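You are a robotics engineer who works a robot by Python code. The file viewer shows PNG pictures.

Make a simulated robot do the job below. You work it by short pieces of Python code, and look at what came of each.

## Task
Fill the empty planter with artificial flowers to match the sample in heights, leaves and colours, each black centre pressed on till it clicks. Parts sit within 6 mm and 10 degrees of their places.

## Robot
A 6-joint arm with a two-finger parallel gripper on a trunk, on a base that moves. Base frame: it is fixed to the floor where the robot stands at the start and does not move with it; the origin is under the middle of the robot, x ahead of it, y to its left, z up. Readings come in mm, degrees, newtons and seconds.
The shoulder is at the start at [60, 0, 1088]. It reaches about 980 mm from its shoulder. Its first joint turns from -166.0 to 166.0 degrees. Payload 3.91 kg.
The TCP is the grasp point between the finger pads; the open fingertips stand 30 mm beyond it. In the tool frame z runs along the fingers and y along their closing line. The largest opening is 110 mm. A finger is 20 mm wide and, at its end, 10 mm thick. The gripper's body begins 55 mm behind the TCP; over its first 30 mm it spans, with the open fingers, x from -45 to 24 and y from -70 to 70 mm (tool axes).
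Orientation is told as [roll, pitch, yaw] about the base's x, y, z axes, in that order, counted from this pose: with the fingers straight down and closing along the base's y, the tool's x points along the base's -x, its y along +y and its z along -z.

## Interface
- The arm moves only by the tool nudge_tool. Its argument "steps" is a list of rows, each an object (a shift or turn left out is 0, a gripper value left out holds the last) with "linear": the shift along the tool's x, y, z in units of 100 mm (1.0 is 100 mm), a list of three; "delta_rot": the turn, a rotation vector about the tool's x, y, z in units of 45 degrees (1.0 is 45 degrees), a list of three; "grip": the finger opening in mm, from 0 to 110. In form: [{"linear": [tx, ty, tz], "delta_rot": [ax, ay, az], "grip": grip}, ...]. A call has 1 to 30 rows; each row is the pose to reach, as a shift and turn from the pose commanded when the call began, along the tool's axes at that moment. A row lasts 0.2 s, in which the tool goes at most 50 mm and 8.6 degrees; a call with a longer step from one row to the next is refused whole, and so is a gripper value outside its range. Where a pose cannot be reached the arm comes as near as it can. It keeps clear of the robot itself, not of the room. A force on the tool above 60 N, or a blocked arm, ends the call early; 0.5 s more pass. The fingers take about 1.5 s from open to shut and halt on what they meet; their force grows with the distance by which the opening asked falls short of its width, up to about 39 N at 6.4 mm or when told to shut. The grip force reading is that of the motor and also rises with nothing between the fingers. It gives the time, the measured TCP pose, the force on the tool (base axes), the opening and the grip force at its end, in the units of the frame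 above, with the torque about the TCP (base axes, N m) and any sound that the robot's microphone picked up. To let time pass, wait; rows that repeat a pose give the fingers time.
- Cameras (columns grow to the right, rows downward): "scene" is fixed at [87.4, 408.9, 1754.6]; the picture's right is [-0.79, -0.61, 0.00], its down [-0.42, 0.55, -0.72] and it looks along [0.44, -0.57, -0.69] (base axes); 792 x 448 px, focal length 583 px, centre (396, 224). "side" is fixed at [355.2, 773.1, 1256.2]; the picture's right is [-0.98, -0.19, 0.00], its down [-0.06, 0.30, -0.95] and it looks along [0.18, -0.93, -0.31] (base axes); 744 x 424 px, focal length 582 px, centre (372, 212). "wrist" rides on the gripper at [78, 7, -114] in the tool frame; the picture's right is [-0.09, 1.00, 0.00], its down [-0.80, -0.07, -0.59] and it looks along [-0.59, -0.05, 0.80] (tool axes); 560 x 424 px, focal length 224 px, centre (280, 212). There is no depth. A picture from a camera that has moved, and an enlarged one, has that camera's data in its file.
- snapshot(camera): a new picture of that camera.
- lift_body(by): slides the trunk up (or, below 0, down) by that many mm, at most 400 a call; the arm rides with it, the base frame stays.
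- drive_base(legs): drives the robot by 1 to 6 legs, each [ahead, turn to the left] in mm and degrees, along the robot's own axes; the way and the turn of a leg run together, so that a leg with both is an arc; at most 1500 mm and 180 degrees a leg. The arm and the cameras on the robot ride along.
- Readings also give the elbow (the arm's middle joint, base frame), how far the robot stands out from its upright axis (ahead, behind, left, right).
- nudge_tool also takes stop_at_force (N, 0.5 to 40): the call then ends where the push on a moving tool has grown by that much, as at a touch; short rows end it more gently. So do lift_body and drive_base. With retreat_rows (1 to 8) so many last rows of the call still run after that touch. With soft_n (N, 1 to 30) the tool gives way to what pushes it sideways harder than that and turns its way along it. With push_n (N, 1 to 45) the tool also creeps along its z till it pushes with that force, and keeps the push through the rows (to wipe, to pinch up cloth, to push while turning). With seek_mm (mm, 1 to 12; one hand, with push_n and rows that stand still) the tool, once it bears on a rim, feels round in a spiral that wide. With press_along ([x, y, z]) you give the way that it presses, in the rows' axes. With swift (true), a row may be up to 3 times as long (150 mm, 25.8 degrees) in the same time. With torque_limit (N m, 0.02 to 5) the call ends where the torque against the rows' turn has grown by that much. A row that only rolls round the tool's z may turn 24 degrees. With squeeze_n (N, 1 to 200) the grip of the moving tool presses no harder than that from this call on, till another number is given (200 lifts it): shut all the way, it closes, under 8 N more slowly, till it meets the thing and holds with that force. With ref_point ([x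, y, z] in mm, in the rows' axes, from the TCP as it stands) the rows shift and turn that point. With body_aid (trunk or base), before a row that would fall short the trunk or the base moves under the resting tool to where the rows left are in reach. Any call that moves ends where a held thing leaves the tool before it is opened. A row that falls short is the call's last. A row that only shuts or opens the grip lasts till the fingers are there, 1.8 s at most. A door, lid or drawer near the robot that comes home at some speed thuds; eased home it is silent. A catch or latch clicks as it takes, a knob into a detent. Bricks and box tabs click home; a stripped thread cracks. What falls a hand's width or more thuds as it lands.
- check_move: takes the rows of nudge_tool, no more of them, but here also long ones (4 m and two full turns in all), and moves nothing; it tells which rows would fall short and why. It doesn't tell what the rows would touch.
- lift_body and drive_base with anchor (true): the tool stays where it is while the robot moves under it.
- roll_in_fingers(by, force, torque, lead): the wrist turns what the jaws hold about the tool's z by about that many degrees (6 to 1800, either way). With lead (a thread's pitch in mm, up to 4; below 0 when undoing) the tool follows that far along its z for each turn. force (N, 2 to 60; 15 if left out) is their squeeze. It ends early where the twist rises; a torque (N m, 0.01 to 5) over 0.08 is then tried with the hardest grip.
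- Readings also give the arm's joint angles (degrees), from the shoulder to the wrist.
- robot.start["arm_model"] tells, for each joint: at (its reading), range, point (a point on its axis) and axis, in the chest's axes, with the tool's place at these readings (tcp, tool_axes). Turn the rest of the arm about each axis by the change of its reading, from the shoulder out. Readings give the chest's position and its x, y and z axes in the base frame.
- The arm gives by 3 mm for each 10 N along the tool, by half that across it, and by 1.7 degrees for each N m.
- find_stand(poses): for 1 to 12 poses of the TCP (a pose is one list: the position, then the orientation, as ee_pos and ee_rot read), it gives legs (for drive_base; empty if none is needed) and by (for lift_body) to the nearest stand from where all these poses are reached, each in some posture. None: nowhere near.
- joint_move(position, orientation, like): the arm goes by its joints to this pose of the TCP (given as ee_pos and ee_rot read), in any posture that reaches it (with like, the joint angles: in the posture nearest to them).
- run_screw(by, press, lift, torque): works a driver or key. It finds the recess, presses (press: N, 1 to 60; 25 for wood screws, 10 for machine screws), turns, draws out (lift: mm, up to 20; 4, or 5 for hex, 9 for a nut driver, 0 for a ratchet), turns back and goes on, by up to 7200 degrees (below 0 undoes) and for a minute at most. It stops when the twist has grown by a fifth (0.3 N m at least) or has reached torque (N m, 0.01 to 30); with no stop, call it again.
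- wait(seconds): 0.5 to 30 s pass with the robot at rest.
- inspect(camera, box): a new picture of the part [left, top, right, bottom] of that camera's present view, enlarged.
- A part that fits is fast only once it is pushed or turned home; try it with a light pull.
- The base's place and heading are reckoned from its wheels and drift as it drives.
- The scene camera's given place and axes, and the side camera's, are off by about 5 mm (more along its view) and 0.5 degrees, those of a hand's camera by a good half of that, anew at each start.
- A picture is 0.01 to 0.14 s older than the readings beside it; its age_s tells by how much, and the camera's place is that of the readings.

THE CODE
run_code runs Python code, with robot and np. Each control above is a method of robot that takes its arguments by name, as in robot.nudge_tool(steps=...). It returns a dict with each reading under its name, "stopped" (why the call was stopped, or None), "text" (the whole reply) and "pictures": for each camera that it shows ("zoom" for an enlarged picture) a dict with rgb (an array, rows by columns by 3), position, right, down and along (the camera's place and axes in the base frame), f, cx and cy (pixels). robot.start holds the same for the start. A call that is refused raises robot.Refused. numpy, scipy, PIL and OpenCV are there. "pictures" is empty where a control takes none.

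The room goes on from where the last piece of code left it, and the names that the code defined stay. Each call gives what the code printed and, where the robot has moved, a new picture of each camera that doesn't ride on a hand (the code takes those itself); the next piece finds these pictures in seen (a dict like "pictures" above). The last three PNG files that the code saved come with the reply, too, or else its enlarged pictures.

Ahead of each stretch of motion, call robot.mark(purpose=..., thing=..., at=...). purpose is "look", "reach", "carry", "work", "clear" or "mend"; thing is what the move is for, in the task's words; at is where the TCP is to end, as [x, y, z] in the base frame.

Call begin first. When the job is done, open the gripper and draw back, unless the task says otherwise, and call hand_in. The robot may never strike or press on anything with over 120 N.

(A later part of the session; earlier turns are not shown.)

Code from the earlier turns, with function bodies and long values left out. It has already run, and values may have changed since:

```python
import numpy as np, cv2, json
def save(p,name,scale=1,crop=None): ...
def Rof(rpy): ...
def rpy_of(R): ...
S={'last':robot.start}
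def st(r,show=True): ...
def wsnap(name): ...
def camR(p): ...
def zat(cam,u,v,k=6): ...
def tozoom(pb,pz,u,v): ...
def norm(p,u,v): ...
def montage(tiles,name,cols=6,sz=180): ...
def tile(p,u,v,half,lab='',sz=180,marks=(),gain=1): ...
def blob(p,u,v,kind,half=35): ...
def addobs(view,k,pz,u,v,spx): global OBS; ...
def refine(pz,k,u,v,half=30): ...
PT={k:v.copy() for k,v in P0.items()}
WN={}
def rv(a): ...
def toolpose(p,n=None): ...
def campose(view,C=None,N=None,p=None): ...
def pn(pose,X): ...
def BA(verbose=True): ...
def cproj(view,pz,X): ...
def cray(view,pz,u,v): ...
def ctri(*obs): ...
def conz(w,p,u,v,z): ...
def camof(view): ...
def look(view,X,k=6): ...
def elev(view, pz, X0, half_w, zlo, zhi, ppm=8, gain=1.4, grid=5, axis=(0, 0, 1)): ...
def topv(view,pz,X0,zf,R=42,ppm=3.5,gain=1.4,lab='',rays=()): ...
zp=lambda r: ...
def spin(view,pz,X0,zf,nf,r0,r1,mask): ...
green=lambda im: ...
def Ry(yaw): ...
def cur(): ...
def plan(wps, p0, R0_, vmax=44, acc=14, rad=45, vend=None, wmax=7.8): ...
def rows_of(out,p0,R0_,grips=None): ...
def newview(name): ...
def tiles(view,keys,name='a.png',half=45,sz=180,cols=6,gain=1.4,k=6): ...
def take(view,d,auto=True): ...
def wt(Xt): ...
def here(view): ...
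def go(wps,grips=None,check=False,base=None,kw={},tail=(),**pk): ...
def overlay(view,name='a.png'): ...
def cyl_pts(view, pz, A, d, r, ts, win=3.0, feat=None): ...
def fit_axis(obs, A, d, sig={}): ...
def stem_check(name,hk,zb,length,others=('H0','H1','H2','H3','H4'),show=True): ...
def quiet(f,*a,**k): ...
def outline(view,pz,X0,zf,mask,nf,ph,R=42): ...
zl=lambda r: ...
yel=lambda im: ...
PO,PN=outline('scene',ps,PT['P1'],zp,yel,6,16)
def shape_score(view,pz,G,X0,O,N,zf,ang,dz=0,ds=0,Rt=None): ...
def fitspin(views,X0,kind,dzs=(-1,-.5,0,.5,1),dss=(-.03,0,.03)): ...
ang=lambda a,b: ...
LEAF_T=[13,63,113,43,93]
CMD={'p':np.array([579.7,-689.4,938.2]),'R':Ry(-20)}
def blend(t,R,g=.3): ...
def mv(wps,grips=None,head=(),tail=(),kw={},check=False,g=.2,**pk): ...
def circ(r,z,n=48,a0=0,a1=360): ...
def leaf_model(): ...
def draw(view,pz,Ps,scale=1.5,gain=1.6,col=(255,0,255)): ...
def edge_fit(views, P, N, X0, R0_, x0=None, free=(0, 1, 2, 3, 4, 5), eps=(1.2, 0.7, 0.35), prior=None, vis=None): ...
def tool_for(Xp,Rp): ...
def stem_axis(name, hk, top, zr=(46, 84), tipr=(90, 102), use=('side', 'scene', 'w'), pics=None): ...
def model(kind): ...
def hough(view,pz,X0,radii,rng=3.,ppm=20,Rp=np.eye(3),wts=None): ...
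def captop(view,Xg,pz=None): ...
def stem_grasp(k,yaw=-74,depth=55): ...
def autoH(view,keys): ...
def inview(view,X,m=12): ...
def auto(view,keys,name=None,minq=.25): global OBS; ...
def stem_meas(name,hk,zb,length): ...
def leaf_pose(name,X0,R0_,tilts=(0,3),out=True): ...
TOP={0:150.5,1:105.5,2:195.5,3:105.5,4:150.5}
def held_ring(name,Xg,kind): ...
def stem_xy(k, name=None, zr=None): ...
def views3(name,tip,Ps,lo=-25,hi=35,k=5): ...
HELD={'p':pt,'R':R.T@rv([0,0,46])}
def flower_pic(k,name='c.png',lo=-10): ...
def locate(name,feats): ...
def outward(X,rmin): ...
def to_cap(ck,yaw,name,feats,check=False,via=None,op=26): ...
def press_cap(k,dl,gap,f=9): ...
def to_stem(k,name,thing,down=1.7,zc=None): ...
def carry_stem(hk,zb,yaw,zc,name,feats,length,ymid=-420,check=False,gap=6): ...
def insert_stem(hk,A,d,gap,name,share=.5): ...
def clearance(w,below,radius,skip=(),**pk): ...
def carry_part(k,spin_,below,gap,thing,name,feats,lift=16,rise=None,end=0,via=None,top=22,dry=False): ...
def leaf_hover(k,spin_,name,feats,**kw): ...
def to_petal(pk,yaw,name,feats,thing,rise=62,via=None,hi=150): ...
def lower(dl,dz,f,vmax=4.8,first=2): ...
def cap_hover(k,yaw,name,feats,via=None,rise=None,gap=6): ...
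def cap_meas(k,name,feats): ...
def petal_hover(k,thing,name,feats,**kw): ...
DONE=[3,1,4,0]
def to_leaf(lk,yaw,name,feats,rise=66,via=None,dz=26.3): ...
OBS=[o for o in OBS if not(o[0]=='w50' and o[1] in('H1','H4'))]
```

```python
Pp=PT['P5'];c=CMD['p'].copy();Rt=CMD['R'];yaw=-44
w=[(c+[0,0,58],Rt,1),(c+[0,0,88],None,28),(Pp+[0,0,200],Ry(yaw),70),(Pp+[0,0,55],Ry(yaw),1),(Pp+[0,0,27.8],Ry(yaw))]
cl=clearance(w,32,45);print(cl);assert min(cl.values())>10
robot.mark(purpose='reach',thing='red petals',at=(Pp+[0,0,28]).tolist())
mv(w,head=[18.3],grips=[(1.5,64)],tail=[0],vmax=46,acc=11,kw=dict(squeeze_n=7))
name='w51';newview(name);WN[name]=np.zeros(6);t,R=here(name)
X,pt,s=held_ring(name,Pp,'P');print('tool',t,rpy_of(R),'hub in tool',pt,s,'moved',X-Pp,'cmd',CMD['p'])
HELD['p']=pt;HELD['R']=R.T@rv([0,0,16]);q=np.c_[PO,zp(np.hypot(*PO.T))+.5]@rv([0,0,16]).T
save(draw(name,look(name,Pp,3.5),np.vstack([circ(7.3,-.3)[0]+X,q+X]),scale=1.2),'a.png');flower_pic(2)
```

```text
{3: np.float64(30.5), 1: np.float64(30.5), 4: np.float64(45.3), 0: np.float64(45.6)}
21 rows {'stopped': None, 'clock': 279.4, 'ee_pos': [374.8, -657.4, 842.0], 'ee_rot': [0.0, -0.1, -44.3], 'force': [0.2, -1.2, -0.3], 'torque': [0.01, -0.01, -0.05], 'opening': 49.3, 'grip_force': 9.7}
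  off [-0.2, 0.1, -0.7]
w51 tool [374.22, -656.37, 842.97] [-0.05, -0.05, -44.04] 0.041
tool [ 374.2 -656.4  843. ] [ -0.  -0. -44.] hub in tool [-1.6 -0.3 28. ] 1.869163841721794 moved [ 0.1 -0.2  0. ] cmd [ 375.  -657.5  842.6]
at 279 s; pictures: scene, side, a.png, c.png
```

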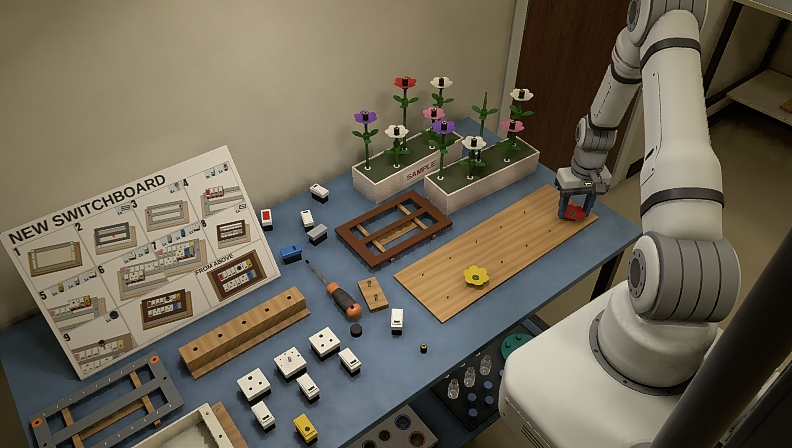

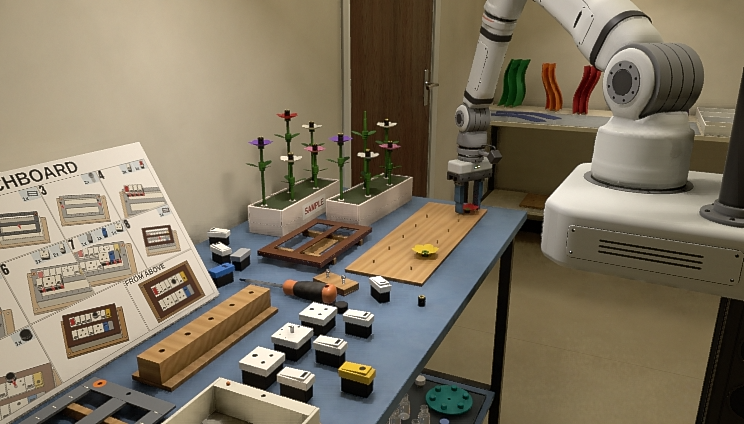

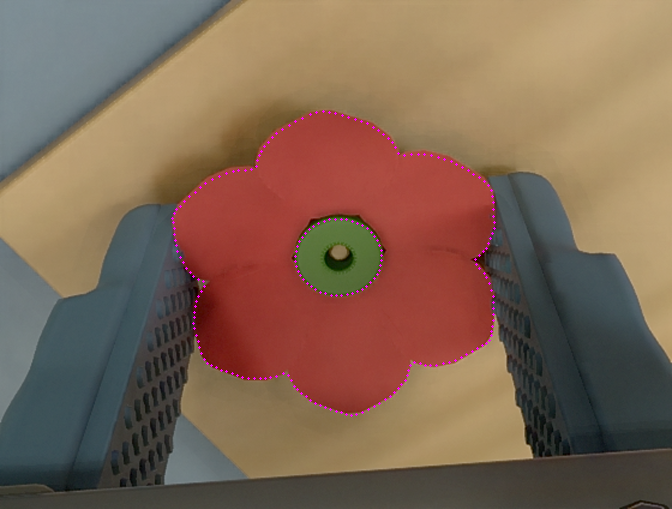

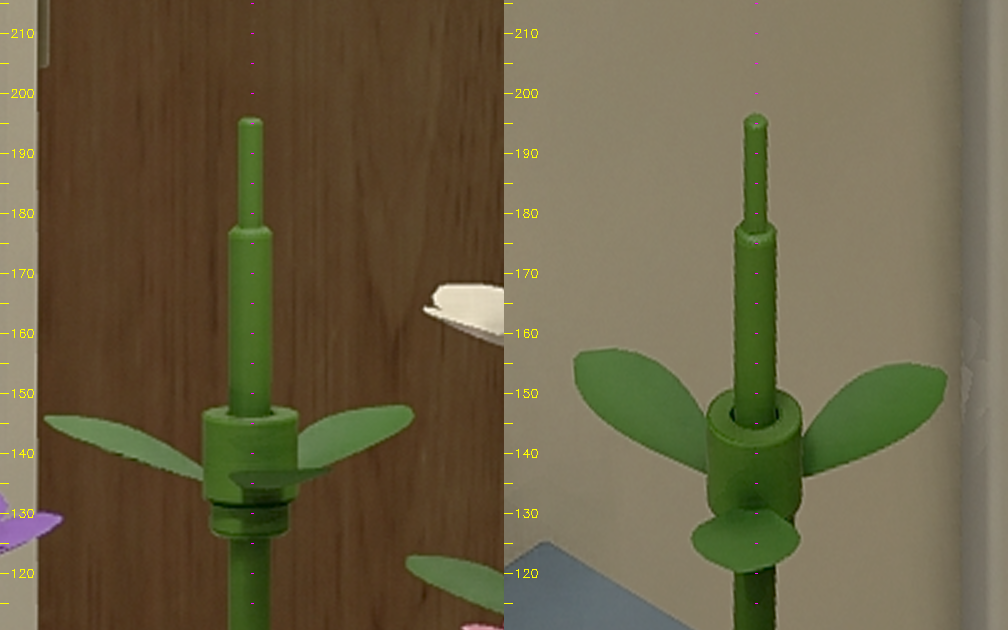

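```python
for k in DONE:
    key='CF%d'%k;PT[key]=PT['H%d'%k]+[0,0,TOP[k]+8.7]
    X,pz=captop('scene',PT[key]);addobs('scene',key,pz,*cproj('scene',pz,X),.6)
    pz=look('side',X);u,v=cproj('side',pz,X);b=blob(pz,u,v,'yellow',16);addobs('side',key,pz,*b,.8);print(key,np.round(np.array(b)-[u,v],1))
BA(False)
for k in DONE: print(k,PT['CF%d'%k]-PT['H%d'%k])
FE=['H2','H3','H4','H0','CF0','CF1','CF3','CF4']
X,tip=petal_hover(2,'red petals','w52',FE)
```

```text
CF3 [ 0.  -0.1]
CF1 [0.1 0.1]
CF4 [-0.2  0. ]
CF0 [-0.4  0.1]
3 [  0.2  -0.1 114.3]
1 [  0.2  -0.2 114.2]
4 [  0.3   0.  159.2]
0 [ -0.3  -0.2 159.1]
to [ 634.3 -643.4 1097.9] [-0. -0. -7.]
clear {3: np.float64(81.1), 1: np.float64(81.0), 4: np.float64(53.8), 0: np.float64(53.9)}
17 rows {'stopped': None, 'clock': 283.2, 'ee_pos': [634.0, -644.6, 1096.7], 'ee_rot': [0.2, 0.2, -7.3], 'force': [0.0, -0.4, 0.0], 'torque': [0.02, -0.03, -0.03], 'opening': 49.1, 'grip_force': 10.0}
  off [-0.3, -1.2, -1.2]
w52 tool [634.61, -642.25, 1097.34] [0.2, 0.25, -7.18] 0.018
H2 [0.0, 0.0] 1.51 H3 [-0.3, 0.3] 0.26 H4 [0.0, 0.0] 1.55 H0 [0.2, 0.1] 0.78 CF0 [-0.0, 0.0] 1 CF1 [-0.0, -0.0] 1 CF3 [0.0, 0.0] 1 CF4 [0.0, -0.0] 1 
tool [ 634.4 -643.1 1097.3] [ 0.1  0.2 -7.2] cmd [ 634.3 -643.6 1097.7] tip [ 635.9 -643.8 1055.9]
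hub-tip [-0.07, 0.35, 13.35] [-1.6 -0.3 28. ] 1.8404887506019847
{'side': ([-0.28, -0.13, -0.13, -0.08, -0.08, -0.08, -0.08, -0.08, -0.2, -0.2, -0.4, -0.33, -0.25], [-0.98, -0.19]), 'scene': ([-0.18, -0.2, -0.18, -0.15, -0.13, -0.15, -0.15, -0.13, -0.08, -0.15, -0.15, -0.1, -0.08], [-0.88, -0.47])}
at 283 s; pictures: scene, side, a.png, b.png
```

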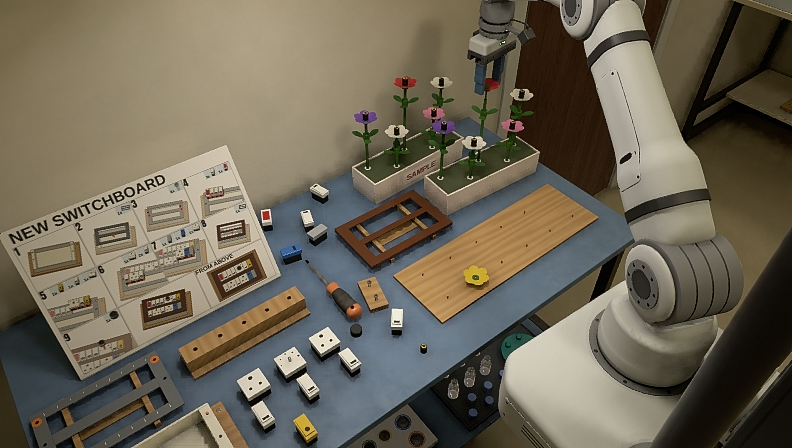

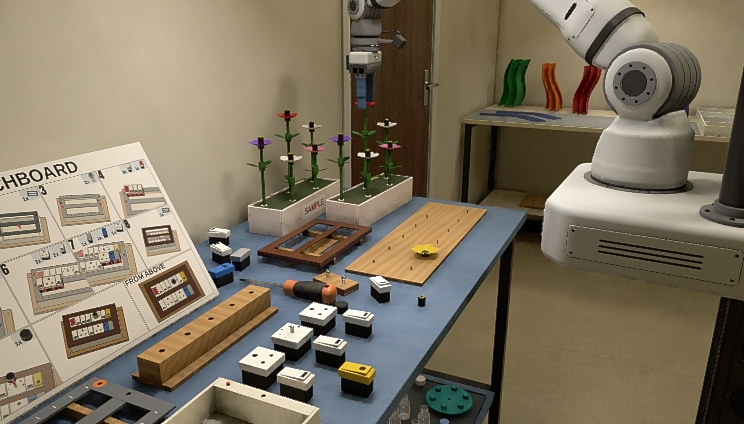

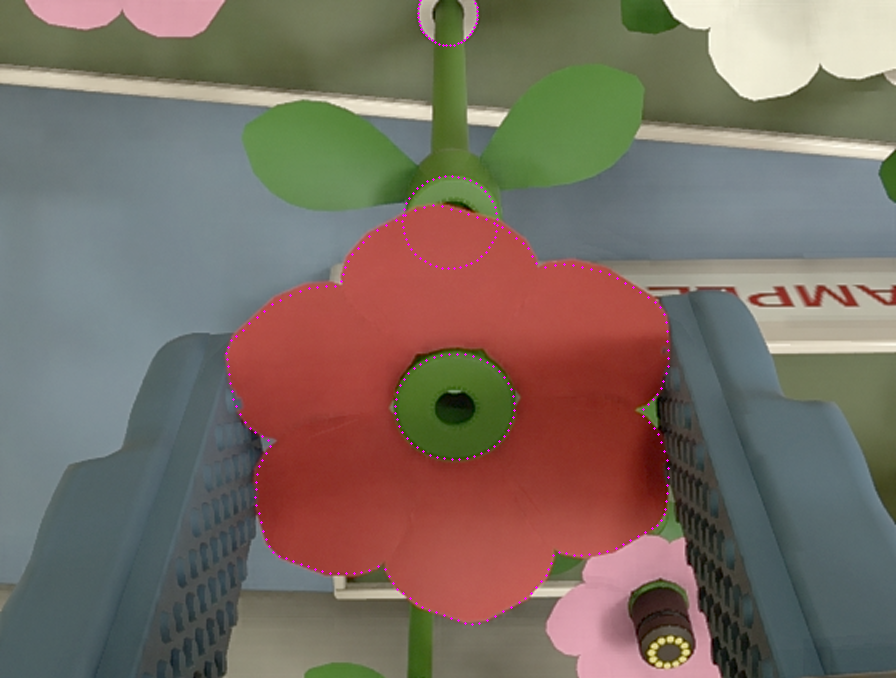

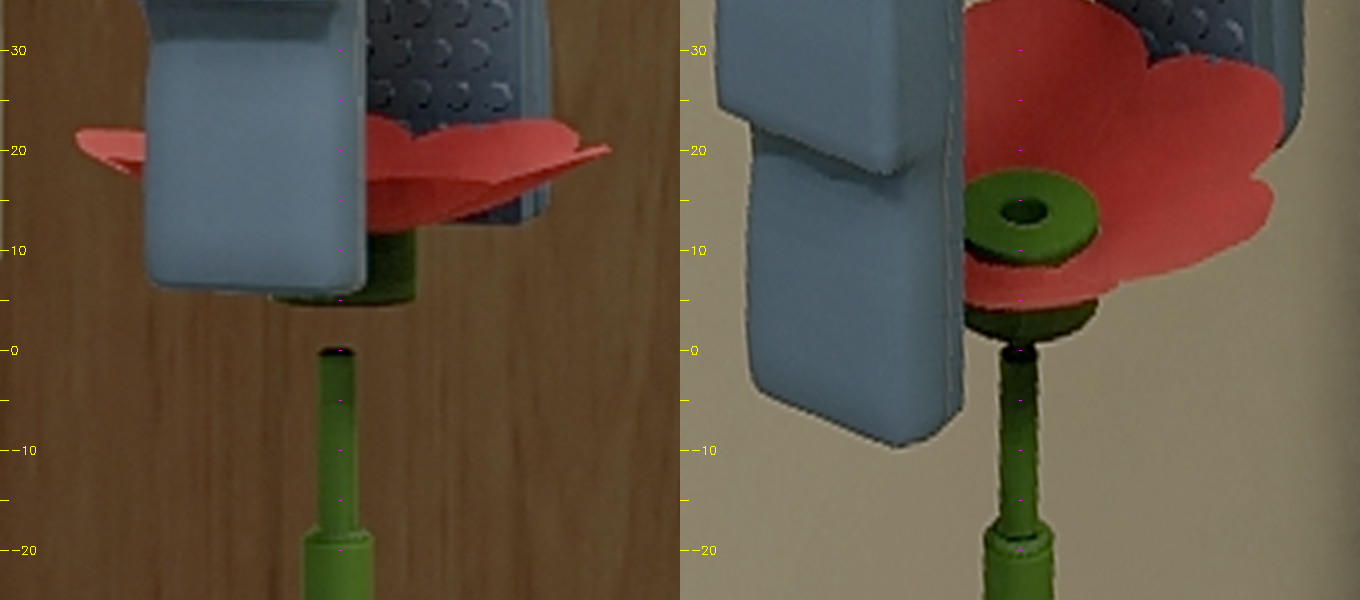

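```python
r=lower([.55,-.15],23.1,2.5,3.2);flower_pic(2)
```

```text
10 rows {'stopped': None, 'clock': 285.5, 'ee_pos': [635.0, -644.7, 1074.6], 'ee_rot': [0.2, 0.1, -7.3], 'force': [1.5, -0.4, -0.3], 'torque': [-0.04, 0.01, -0.01], 'opening': 49.1, 'grip_force': 9.7}
  off [0.2, -0.9, 0.0]
at 285 s; pictures: scene, side, c.png
```

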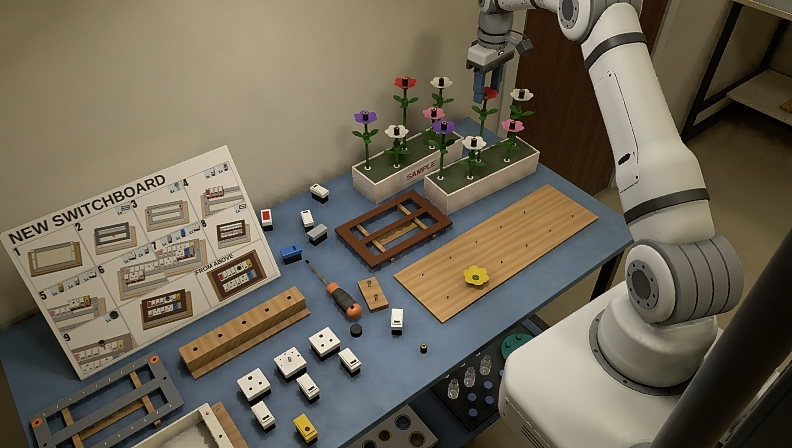

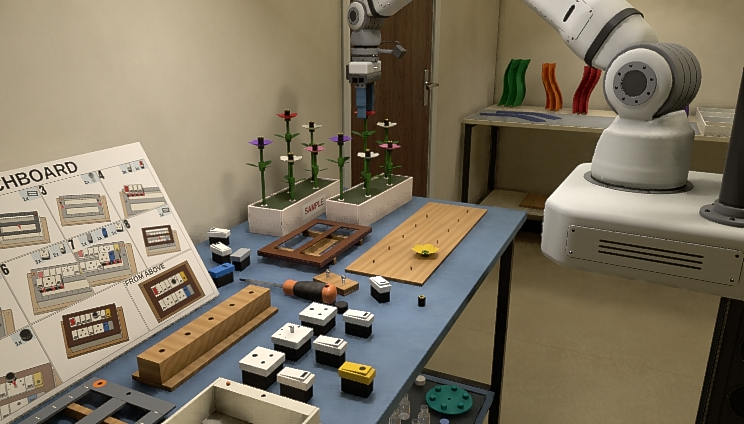

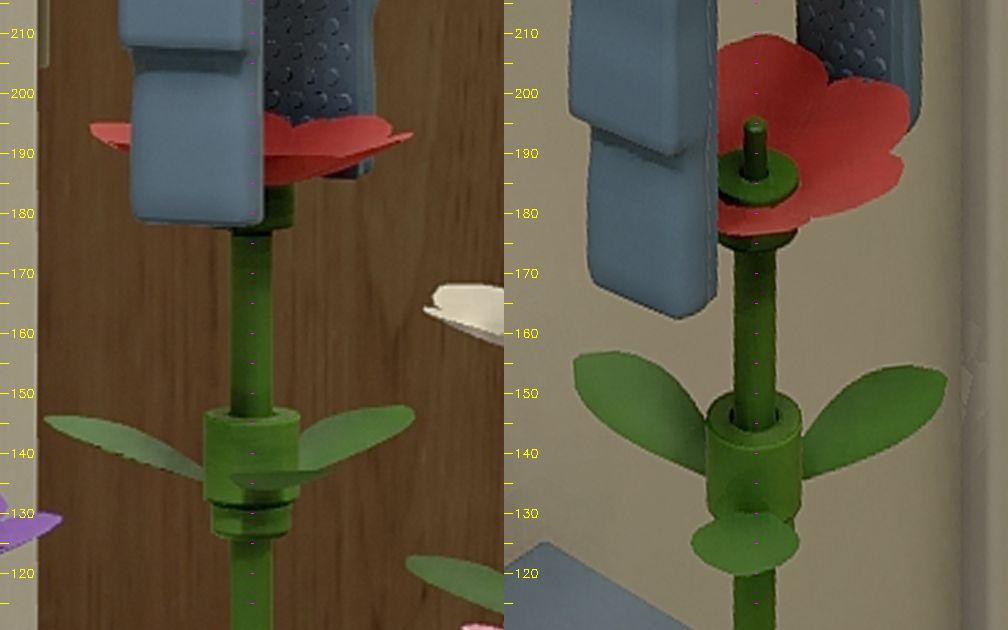

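```python
C=PT['C3'];c=CMD['p'].copy();Rt=CMD['R'];yaw=-7
w=[(c+[0,0,18],Rt,1),(c+[0,0,50],None,26),(C+[0,0,165],Ry(yaw),70),(C+[0,0,48],Ry(yaw),8),(C+[0,0,19],Ry(yaw))]
cl=clearance(w,32,45);print(cl);assert min(cl.values())>10
robot.mark(purpose='reach',thing='black centre',at=(C+[0,0,19]).tolist())
mv(w,head=[60],grips=[(1.8,26)],tail=[0],vmax=46,acc=11,kw=dict(squeeze_n=32))
name='w53';newview(name);WN[name]=np.zeros(6);t,R=here(name);X,pz=captop(name,C);print('tool',t,rpy_of(R),'cap in tool',R.T@(X-t),'moved',X-C)
zt=np.mean([t[2],S['last']['ee_pos'][2],CMD['p'][2]])-C[2];X,pz=captop(name,C+[0,0,t[2]-C[2]-zt]);print(R.T@(X-t))
HELD['p']=R.T@(X-t);HELD['R']=R.T@rv([0,0,yaw]);save(draw(name,pz,np.vstack([circ(4.1,0,24)[0]+X,circ(6.6,-17.2)[0]+X]),scale=1.2),'c.png')
assert 11<S['last']['opening']<14
X,tip=cap_hover(2,-7,'w54',FE,gap=6.5)
```

```text
{3: np.float64(72.2), 1: np.float64(67.9), 4: np.float64(45.5), 0: np.float64(36.8)}
25 rows {'stopped': None, 'clock': 292.0, 'ee_pos': [437.5, -138.4, 834.0], 'ee_rot': [-0.1, 0.0, -6.9], 'force': [0.1, -0.1, 0.5], 'torque': [0.0, 0.04, -0.02], 'opening': 12.8, 'grip_force': 28.0}
  off [0.5, -0.6, -0.2]
w53 tool [437.16, -137.51, 834.67] [-0.02, 0.1, -6.81] 0.022
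tool [ 437.2 -137.5  834.7] [-0.   0.1 -6.8] cap in tool [-0.  -0.2 19.5] moved [0.1 0.  0. ]
[ 0.2 -0.2 19.1]
clear {3: np.float64(87.1), 1: np.float64(87.1), 4: np.float64(69.0), 0: np.float64(62.6)}
24 rows {'stopped': None, 'clock': 297.2, 'ee_pos': [634.4, -643.2, 1099.1], 'ee_rot': [0.0, 0.0, -6.9], 'force': [0.2, 0.1, 0.0], 'torque': [0.01, 0.02, 0.0], 'opening': 12.8, 'grip_force': 27.5}
  off [-1.7, 0.4, 0.1]
w54 tool [633.17, -642.76, 1098.55] [-0.2, 0.13, -6.73] 0.014
H2 [0.0, 0.0] 1.52 H3 [-0.2, 0.4] 0.28 H4 [0.0, -0.0] 1.55 H0 [0.2, 0.1] 0.82 CF0 [-0.0, -0.0] 1 CF1 [0.0, -0.0] 1 CF3 [0.0, -0.0] 1 CF4 [-0.0, 0.0] 1 
tool [ 633.9 -642.2 1098.5] [-0.1  0.2 -6.8] cmd [ 635.8 -643.6 1099. ] cap-tip [-2.14, 1.48, 23.53] [ 0.1 -0.2 19.1]
{'side': ([-0.23, -0.23, -0.2, -0.23, -0.23, -0.23, -0.23, -0.2, 2.9, 2.25, -0.35, -0.23, -0.15], [-0.98, -0.19]), 'scene': ([-0.23, -0.2, -0.15, -0.13, -0.15, -0.18, -0.18, -0.13, 1.45, -0.85, -0.45, -0.13, -0.08], [-0.88, -0.47])}
tip in wrist [(2.1, 4.3), (2.3, 4.0), (2.2, 4.2)] [-0.22, -0.98, 0.0]
at 297 s; pictures: scene, side, c.png, a.png, b.png
```

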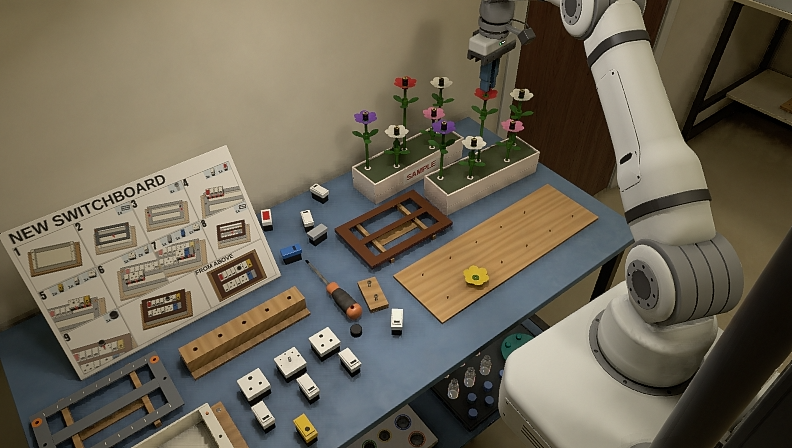

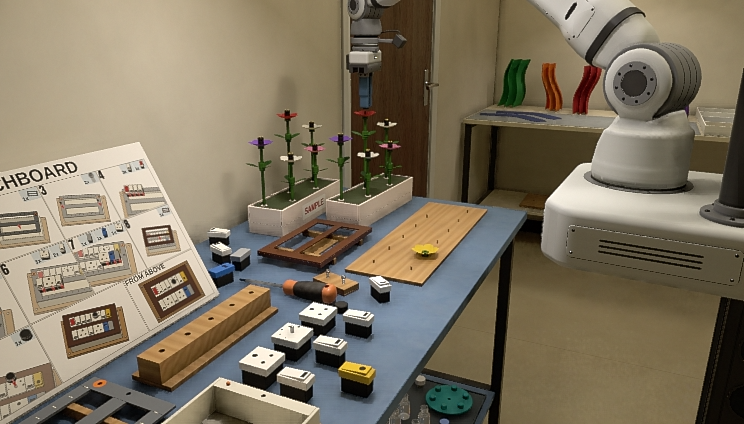

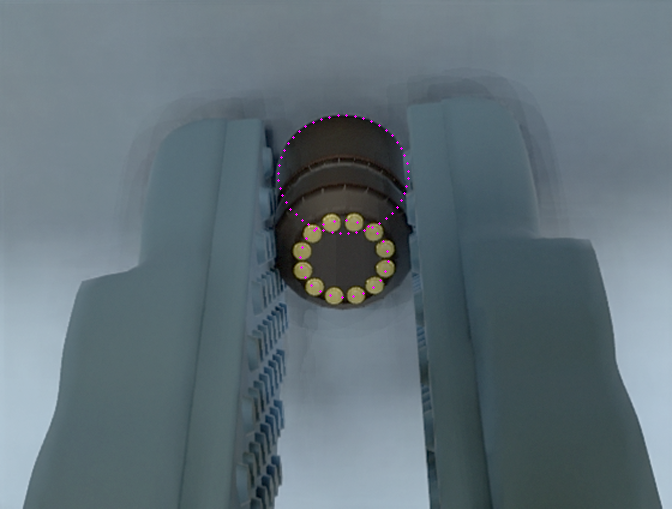

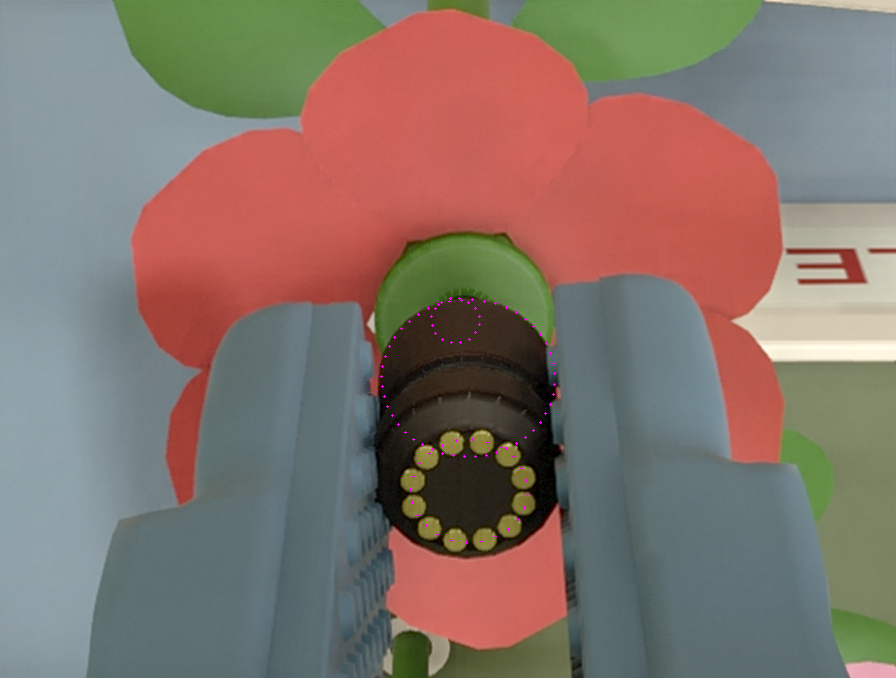

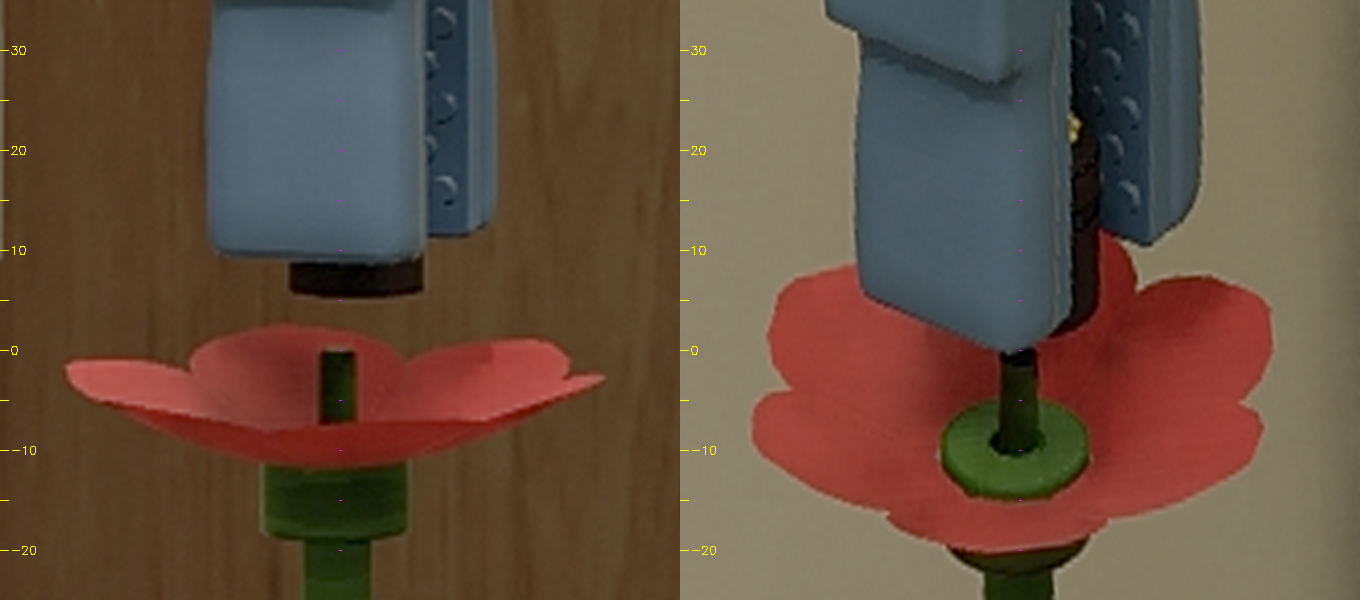

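```python
c=CMD['p']+[1.5,-.85,0]
mv([(c+[0,0,-2.5],CMD['R'],1),(c+[0,0,-4.2],CMD['R'])],vmax=2,acc=1.2,g=0)
X,tip=cap_meas(2,'w55',FE)
```

```text
4 rows {'stopped': None, 'clock': 298.2, 'ee_pos': [638.4, -644.7, 1095.1], 'ee_rot': [0.0, 0.0, -6.9], 'force': [0.8, 0.6, -0.5], 'torque': [-0.02, -0.03, 0.0], 'opening': 12.8, 'grip_force': 28.1}
  off [1.1, -0.3, 0.3]
w55 tool [637.73, -643.8, 1093.68] [-0.12, 0.1, -6.8] 0.029
H2 [-0.0, 0.0] 1.52 H3 [-0.4, 0.1] 0.21 H4 [-0.0, 0.0] 1.53 H0 [0.1, -0.0] 0.82 CF0 [-0.0, -0.0] 1 CF1 [-0.0, -0.0] 1 CF3 [-0.0, 0.0] 1 CF4 [-0.0, 0.0] 1 
tool [ 637.3 -644.1 1094.4] [-0.1  0.1 -6.8] cmd [ 637.3 -644.4 1094.8] cap-tip [1.19, -0.41, 19.54] [ 0.1 -0.2 19.1]
{'side': ([-0.23, -0.23, -0.25, -0.28, -0.28, -0.28, -0.25, -0.25, 2.7, 2.22, -0.38, -0.25, -0.25], [-0.98, -0.19]), 'scene': ([-0.25, -0.2, -0.18, -0.15, -0.18, -0.2, -0.2, -0.18, 1.1, -0.8, -0.45, -0.15, -0.15], [-0.88, -0.47])}
tip in wrist [(-0.0, 4.5), (-1.33, 4.05), (-1.33, 4.05)] [-0.2, -0.98, 0.0]
at 298 s; pictures: scene, side, a.png, b.png
```

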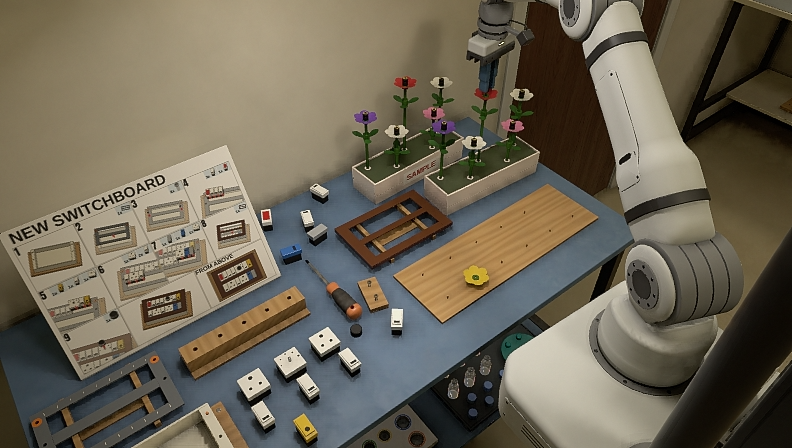

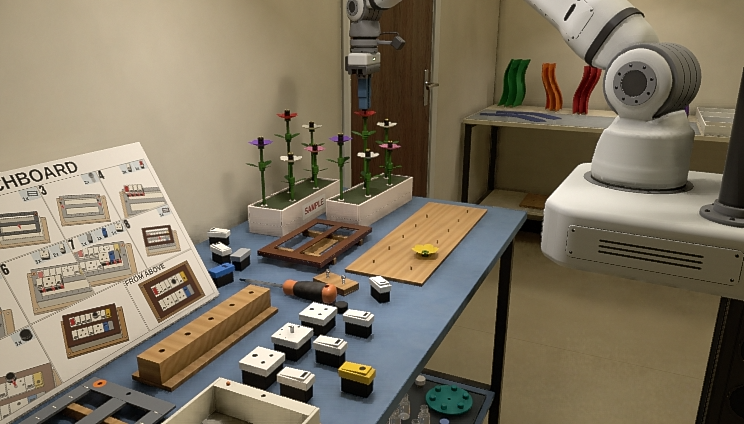

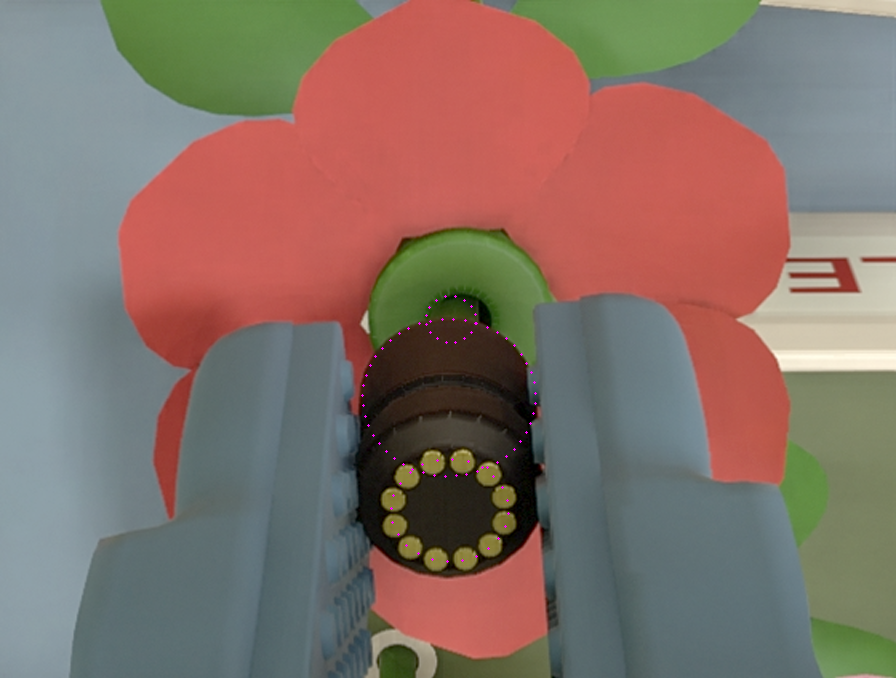

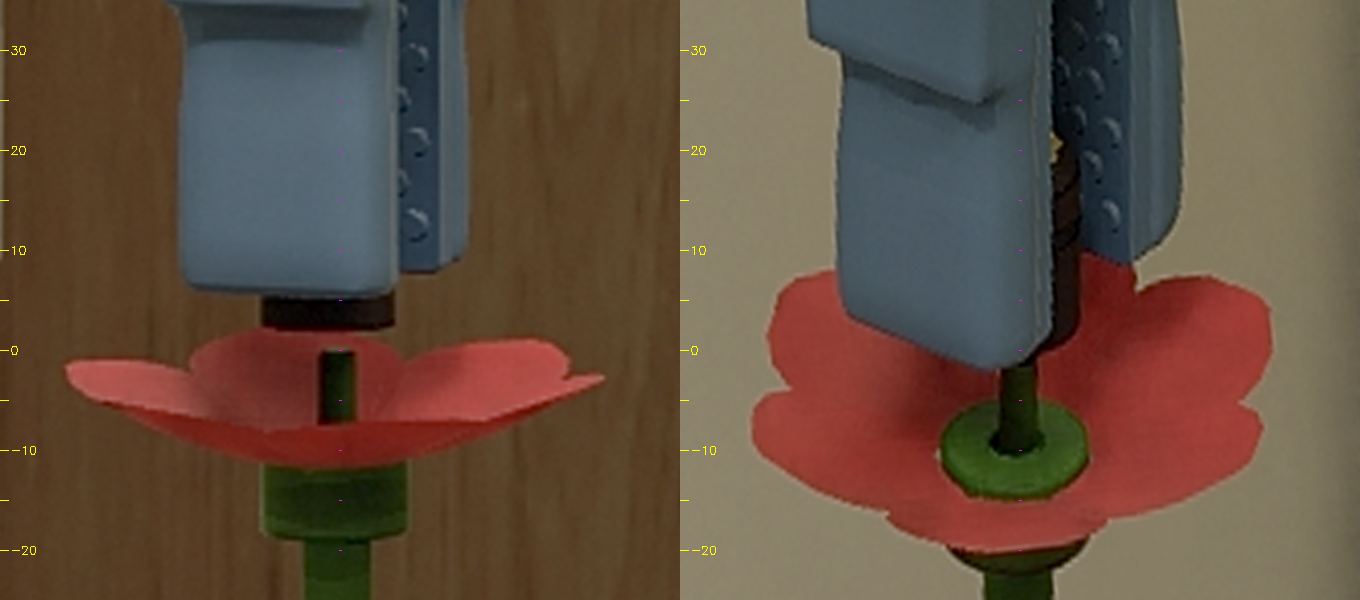

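```python
print(press_cap(2,[-.7,.4],2.6,f=8))
```

```text
9 rows {'stopped': None, 'clock': 300.1, 'ee_pos': [636.7, -643.9, 1084.0], 'ee_rot': [-0.1, -0.1, -6.9], 'force': [0.1, 0.1, 6.1], 'torque': [0.04, 0.01, 0.05], 'opening': 12.8, 'grip_force': 27.8}
  + heard snap
  off [0.1, 0.1, 4.0]
4 rows {'stopped': None, 'clock': 301.1, 'ee_pos': [636.9, -644.4, 1085.9], 'ee_rot': [-0.1, 0.0, -6.9], 'force': [-0.5, 0.1, -0.1], 'torque': [0.02, -0.01, 0.03], 'opening': 12.8, 'grip_force': 27.7}
  off [0.3, -0.4, -0.0]
True
at 301 s; pictures: scene, side, b.png
```

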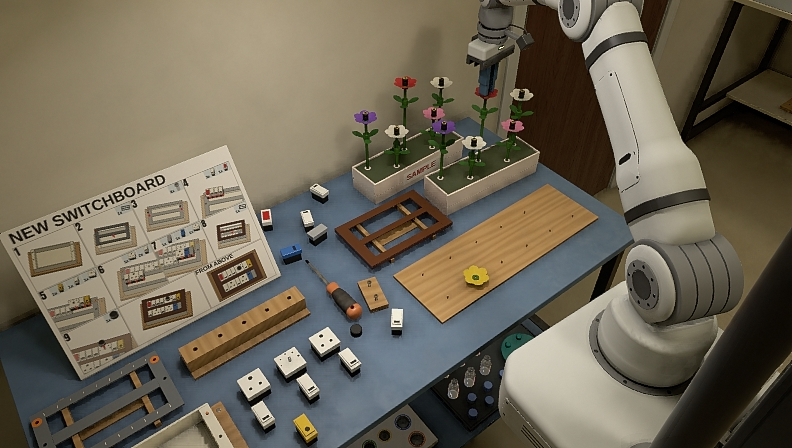

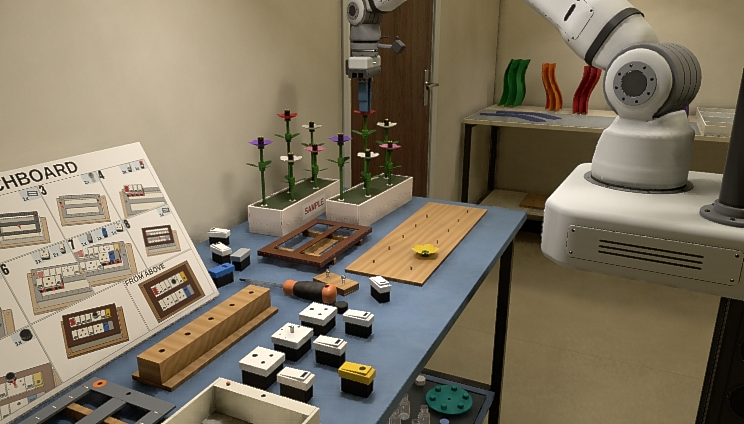

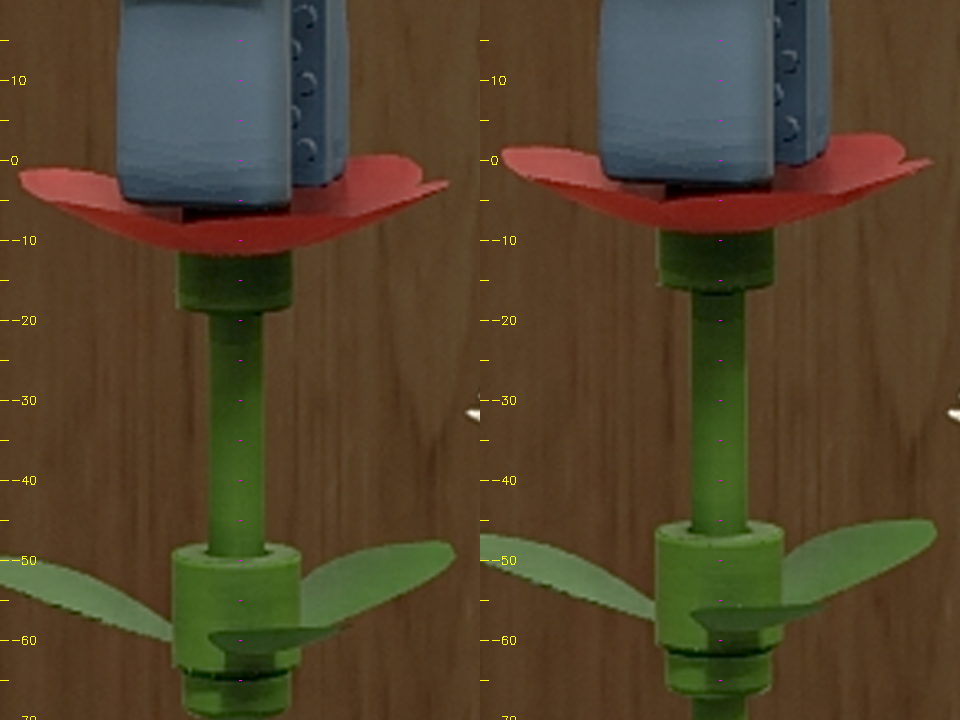

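```python
import inspect as _i
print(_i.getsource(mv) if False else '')
c=CMD['p'].copy();Rt=CMD['R'];print(c)
robot.mark(purpose='clear',thing='black centre',at=[480,-400,1190])
r=mv([(c+[0,0,-2.6],Rt)],vmax=3,acc=3,tail=[17.5],g=0)
print(r['text'] if isinstance(r,dict) else r)
```

```text
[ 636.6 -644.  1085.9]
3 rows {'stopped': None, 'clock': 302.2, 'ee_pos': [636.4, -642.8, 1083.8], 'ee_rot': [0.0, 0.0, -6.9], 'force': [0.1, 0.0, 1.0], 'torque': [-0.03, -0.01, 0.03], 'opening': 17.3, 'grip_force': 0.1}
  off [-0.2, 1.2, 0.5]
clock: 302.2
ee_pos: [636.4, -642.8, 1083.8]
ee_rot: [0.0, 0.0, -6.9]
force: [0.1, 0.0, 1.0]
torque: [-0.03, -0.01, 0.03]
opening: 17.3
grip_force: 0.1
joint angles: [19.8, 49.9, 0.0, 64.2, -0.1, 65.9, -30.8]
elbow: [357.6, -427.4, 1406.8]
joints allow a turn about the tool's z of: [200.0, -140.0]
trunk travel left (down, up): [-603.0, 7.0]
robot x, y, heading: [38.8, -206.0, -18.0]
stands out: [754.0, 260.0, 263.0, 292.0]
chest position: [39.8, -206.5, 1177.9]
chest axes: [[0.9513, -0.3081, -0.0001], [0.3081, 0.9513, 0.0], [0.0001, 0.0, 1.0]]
at 302 s; pictures: scene, side
```

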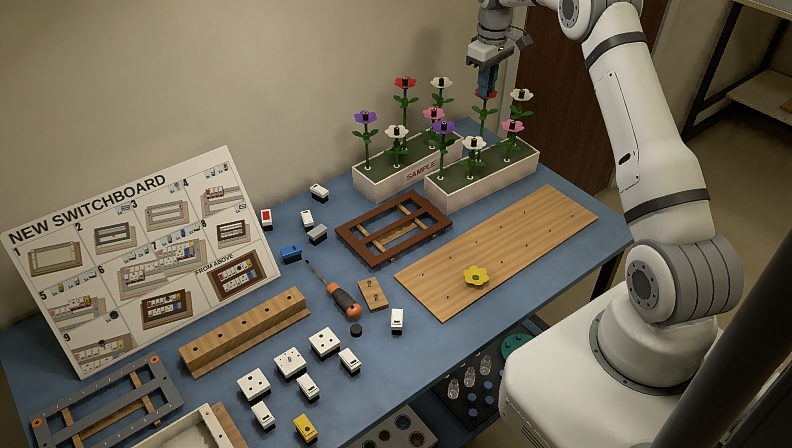

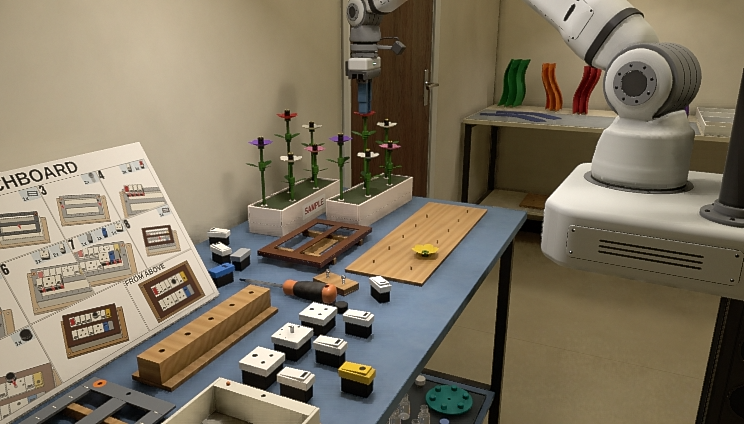

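```python
c=CMD['p'].copy()
r=mv([(c+[0,0,18],Rt,1),(c+[0,0,70],None,35),([480,-400,1190],Ry(-14))],grips=[(1.5,110)],vmax=46,acc=11)
z=robot.inspect(camera='scene',box=[340,60,560,220])
z2=robot.inspect(camera='side',box=[235,95,425,240])
```

```text
14 rows {'stopped': None, 'clock': 305.4, 'ee_pos': [478.7, -400.4, 1189.3], 'ee_rot': [-0.1, 0.1, -13.9], 'force': [0.7, 1.0, -0.8], 'torque': [-0.02, -0.02, 0.0], 'opening': 110.2, 'grip_force': 0.0}
  off [-1.3, -0.4, -0.7]
at 305 s; pictures: scene, side, 966_zoom.png, 967_zoom.png
```

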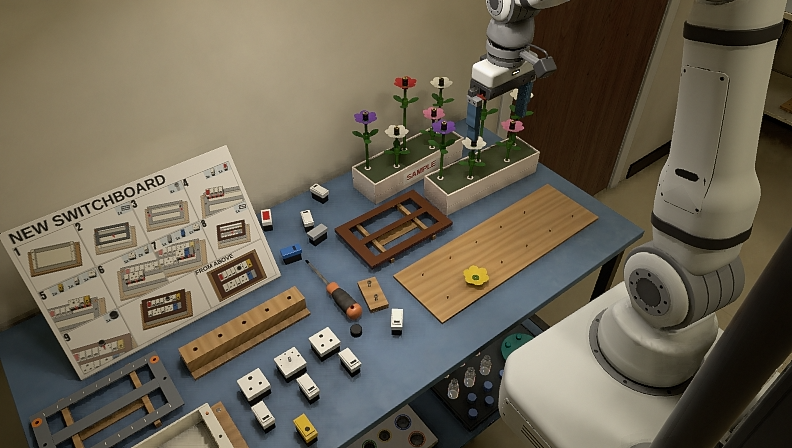

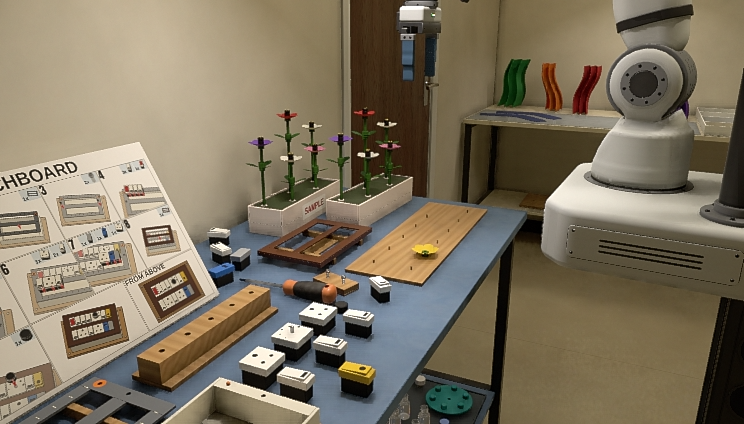

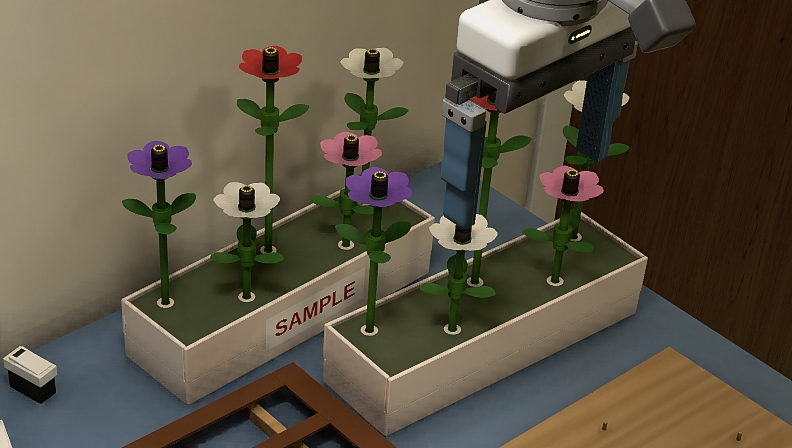

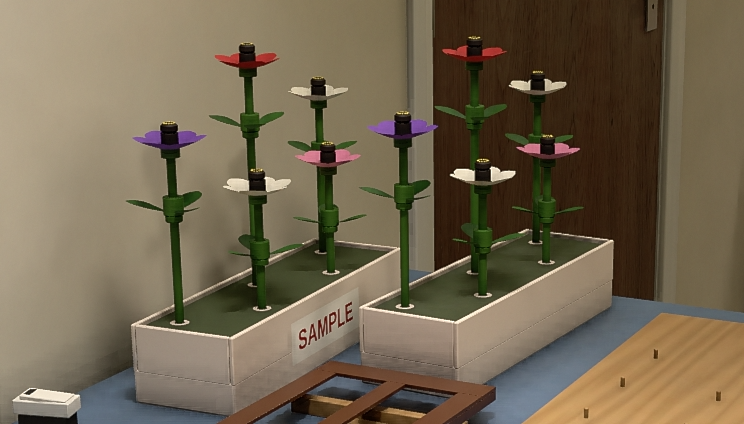

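```python
z=robot.inspect(camera='side',box=[265,100,405,180])
w=robot.snapshot(camera='wrist')
from PIL import Image
p=w['pictures']['wrist']
Image.fromarray(p['rgb']).save('fin_wrist.png')
def prj(p,X):
    d=np.array(X,float)-np.array(p['position']);return np.array([p['cx']+p['f']*d@np.array(p['right'])/(d@np.array(p['along'])),p['cy']+p['f']*d@np.array(p['down'])/(d@np.array(p['along']))])
print(prj(p,[636,-644,960]),prj(p,[636,-644,1065]))
Image.fromarray(z['pictures']['zoom']['rgb']).save('fin_side.png')
```

```text
[191.5 233. ] [171.3 275.3]
at 305 s; pictures: fin_wrist.png, fin_side.png
```

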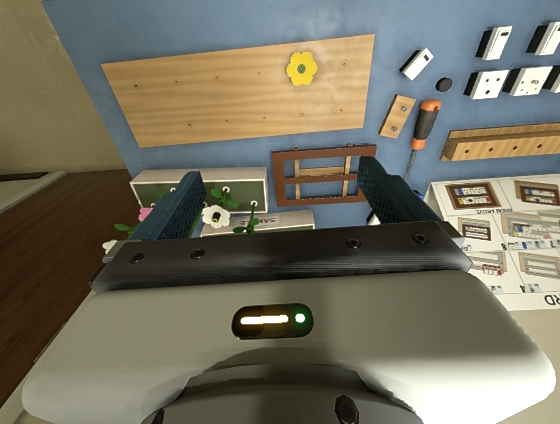

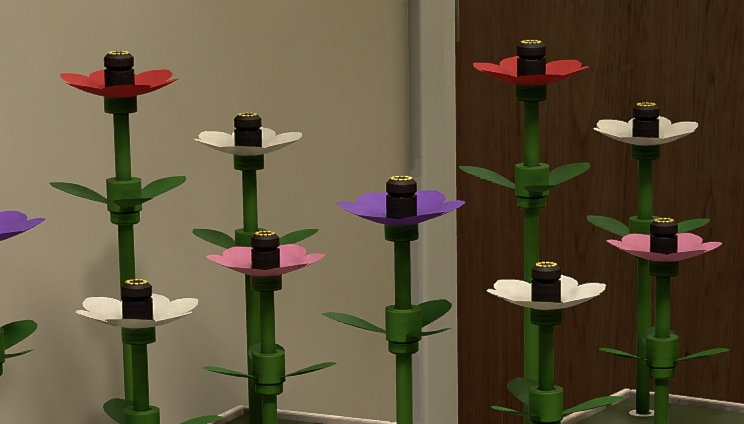

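```python
a=robot.inspect(camera='side',box=[262,105,312,150])['pictures']['zoom']
b=robot.inspect(camera='side',box=[340,103,390,148])['pictures']['zoom']
Image.fromarray(np.hstack([a['rgb'],b['rgb']])).save('fin_red.png')
try:
    print(TOP, PT)
except Exception as e: print(e)
try:
    for v in ('side',):
        vw=look(v,[636,-644,1064])
        print(captop(vw,np.array([636,-644,1064.5])))
except Exception as e: print('err',e)
```

```text
{0: 150.5, 1: 105.5, 2: 195.5, 3: 105.5, 4: 150.5} {'L0': array([ 548.5, -289. ,  820. ]), 'L1': array([ 529.4, -366.2,  820.1]), 'L2': array([ 510.2, -443.9,  820. ]), 'L3': array([ 491. , -521.7,  820. ]), 'L4': array([ 471.8, -599.2,  820. ]), 'P0': array([ 470.9, -269.6,  814.9]), 'P1': array([ 451.6, -347.1,  815.1]), 'P2': array([ 432.5, -424.8,  815. ]), 'P3': array([ 413.3, -502.3,  815. ]), 'P4': array([ 394.1, -580. ,  815. ]), 'P5': array([ 375. , -657.5,  814.9]), 'C0': array([ 347.6, -473.3,  815.1]), 'C1': array([ 369. , -289.2,  815.2]), 'C2': array([ 396.4, -215.8,  815.2]), 'C3': array([ 437.1, -137.8,  815.1]), 'C4': array([567.6,  93.3, 815.2]), 'T0': array([ 753.2,  137.9, 1033.5]), 'T1': array([744.6,  90.2, 988.5]), 'T2': array([732.1,  41.7, 988.6]), 'T3': array([723.7,  -2.5, 943.6]), 'T4': array([711.1, -50.7, 943.7]), 'S0': array([ 835.5, -450.8, 1019.6]), 'S1': array([ 784.1, -501.5,  974.6]), 'S2': array([ 811.1, -568.9, 1064.2]), 'S3': array([ 759.3, -618.7,  974.6]), 'S4': array([ 786.2, -685.2, 1019.6]), 'H0': array([ 671.7, -529.5,  860.4]), 'H1': array([ 615.7, -574.7,  860.3]), 'H2': array([ 635.9, -643.8,  860.3]), 'H3': array([ 579.9, -689. ,  860.3]), 'H4': array([ 600. , -758.1,  860.4]), 'D0': array([599.5, -26.8, 831.1]), 'D1': array([582.6, -12.6, 831.1]), 'D2': array([577.7, -31. , 831.1]),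 'CF3': array([ 580.1, -689.1,  974.6]), 'CF1': array([ 615.8, -574.6,  974.6]), 'CF4': array([ 600.2, -757.5, 1019.7]), 'CF0': array([ 671.4, -529.6, 1019.5])}
err unhashable type: 'dict'
at 305 s; pictures: fin_red.png
```

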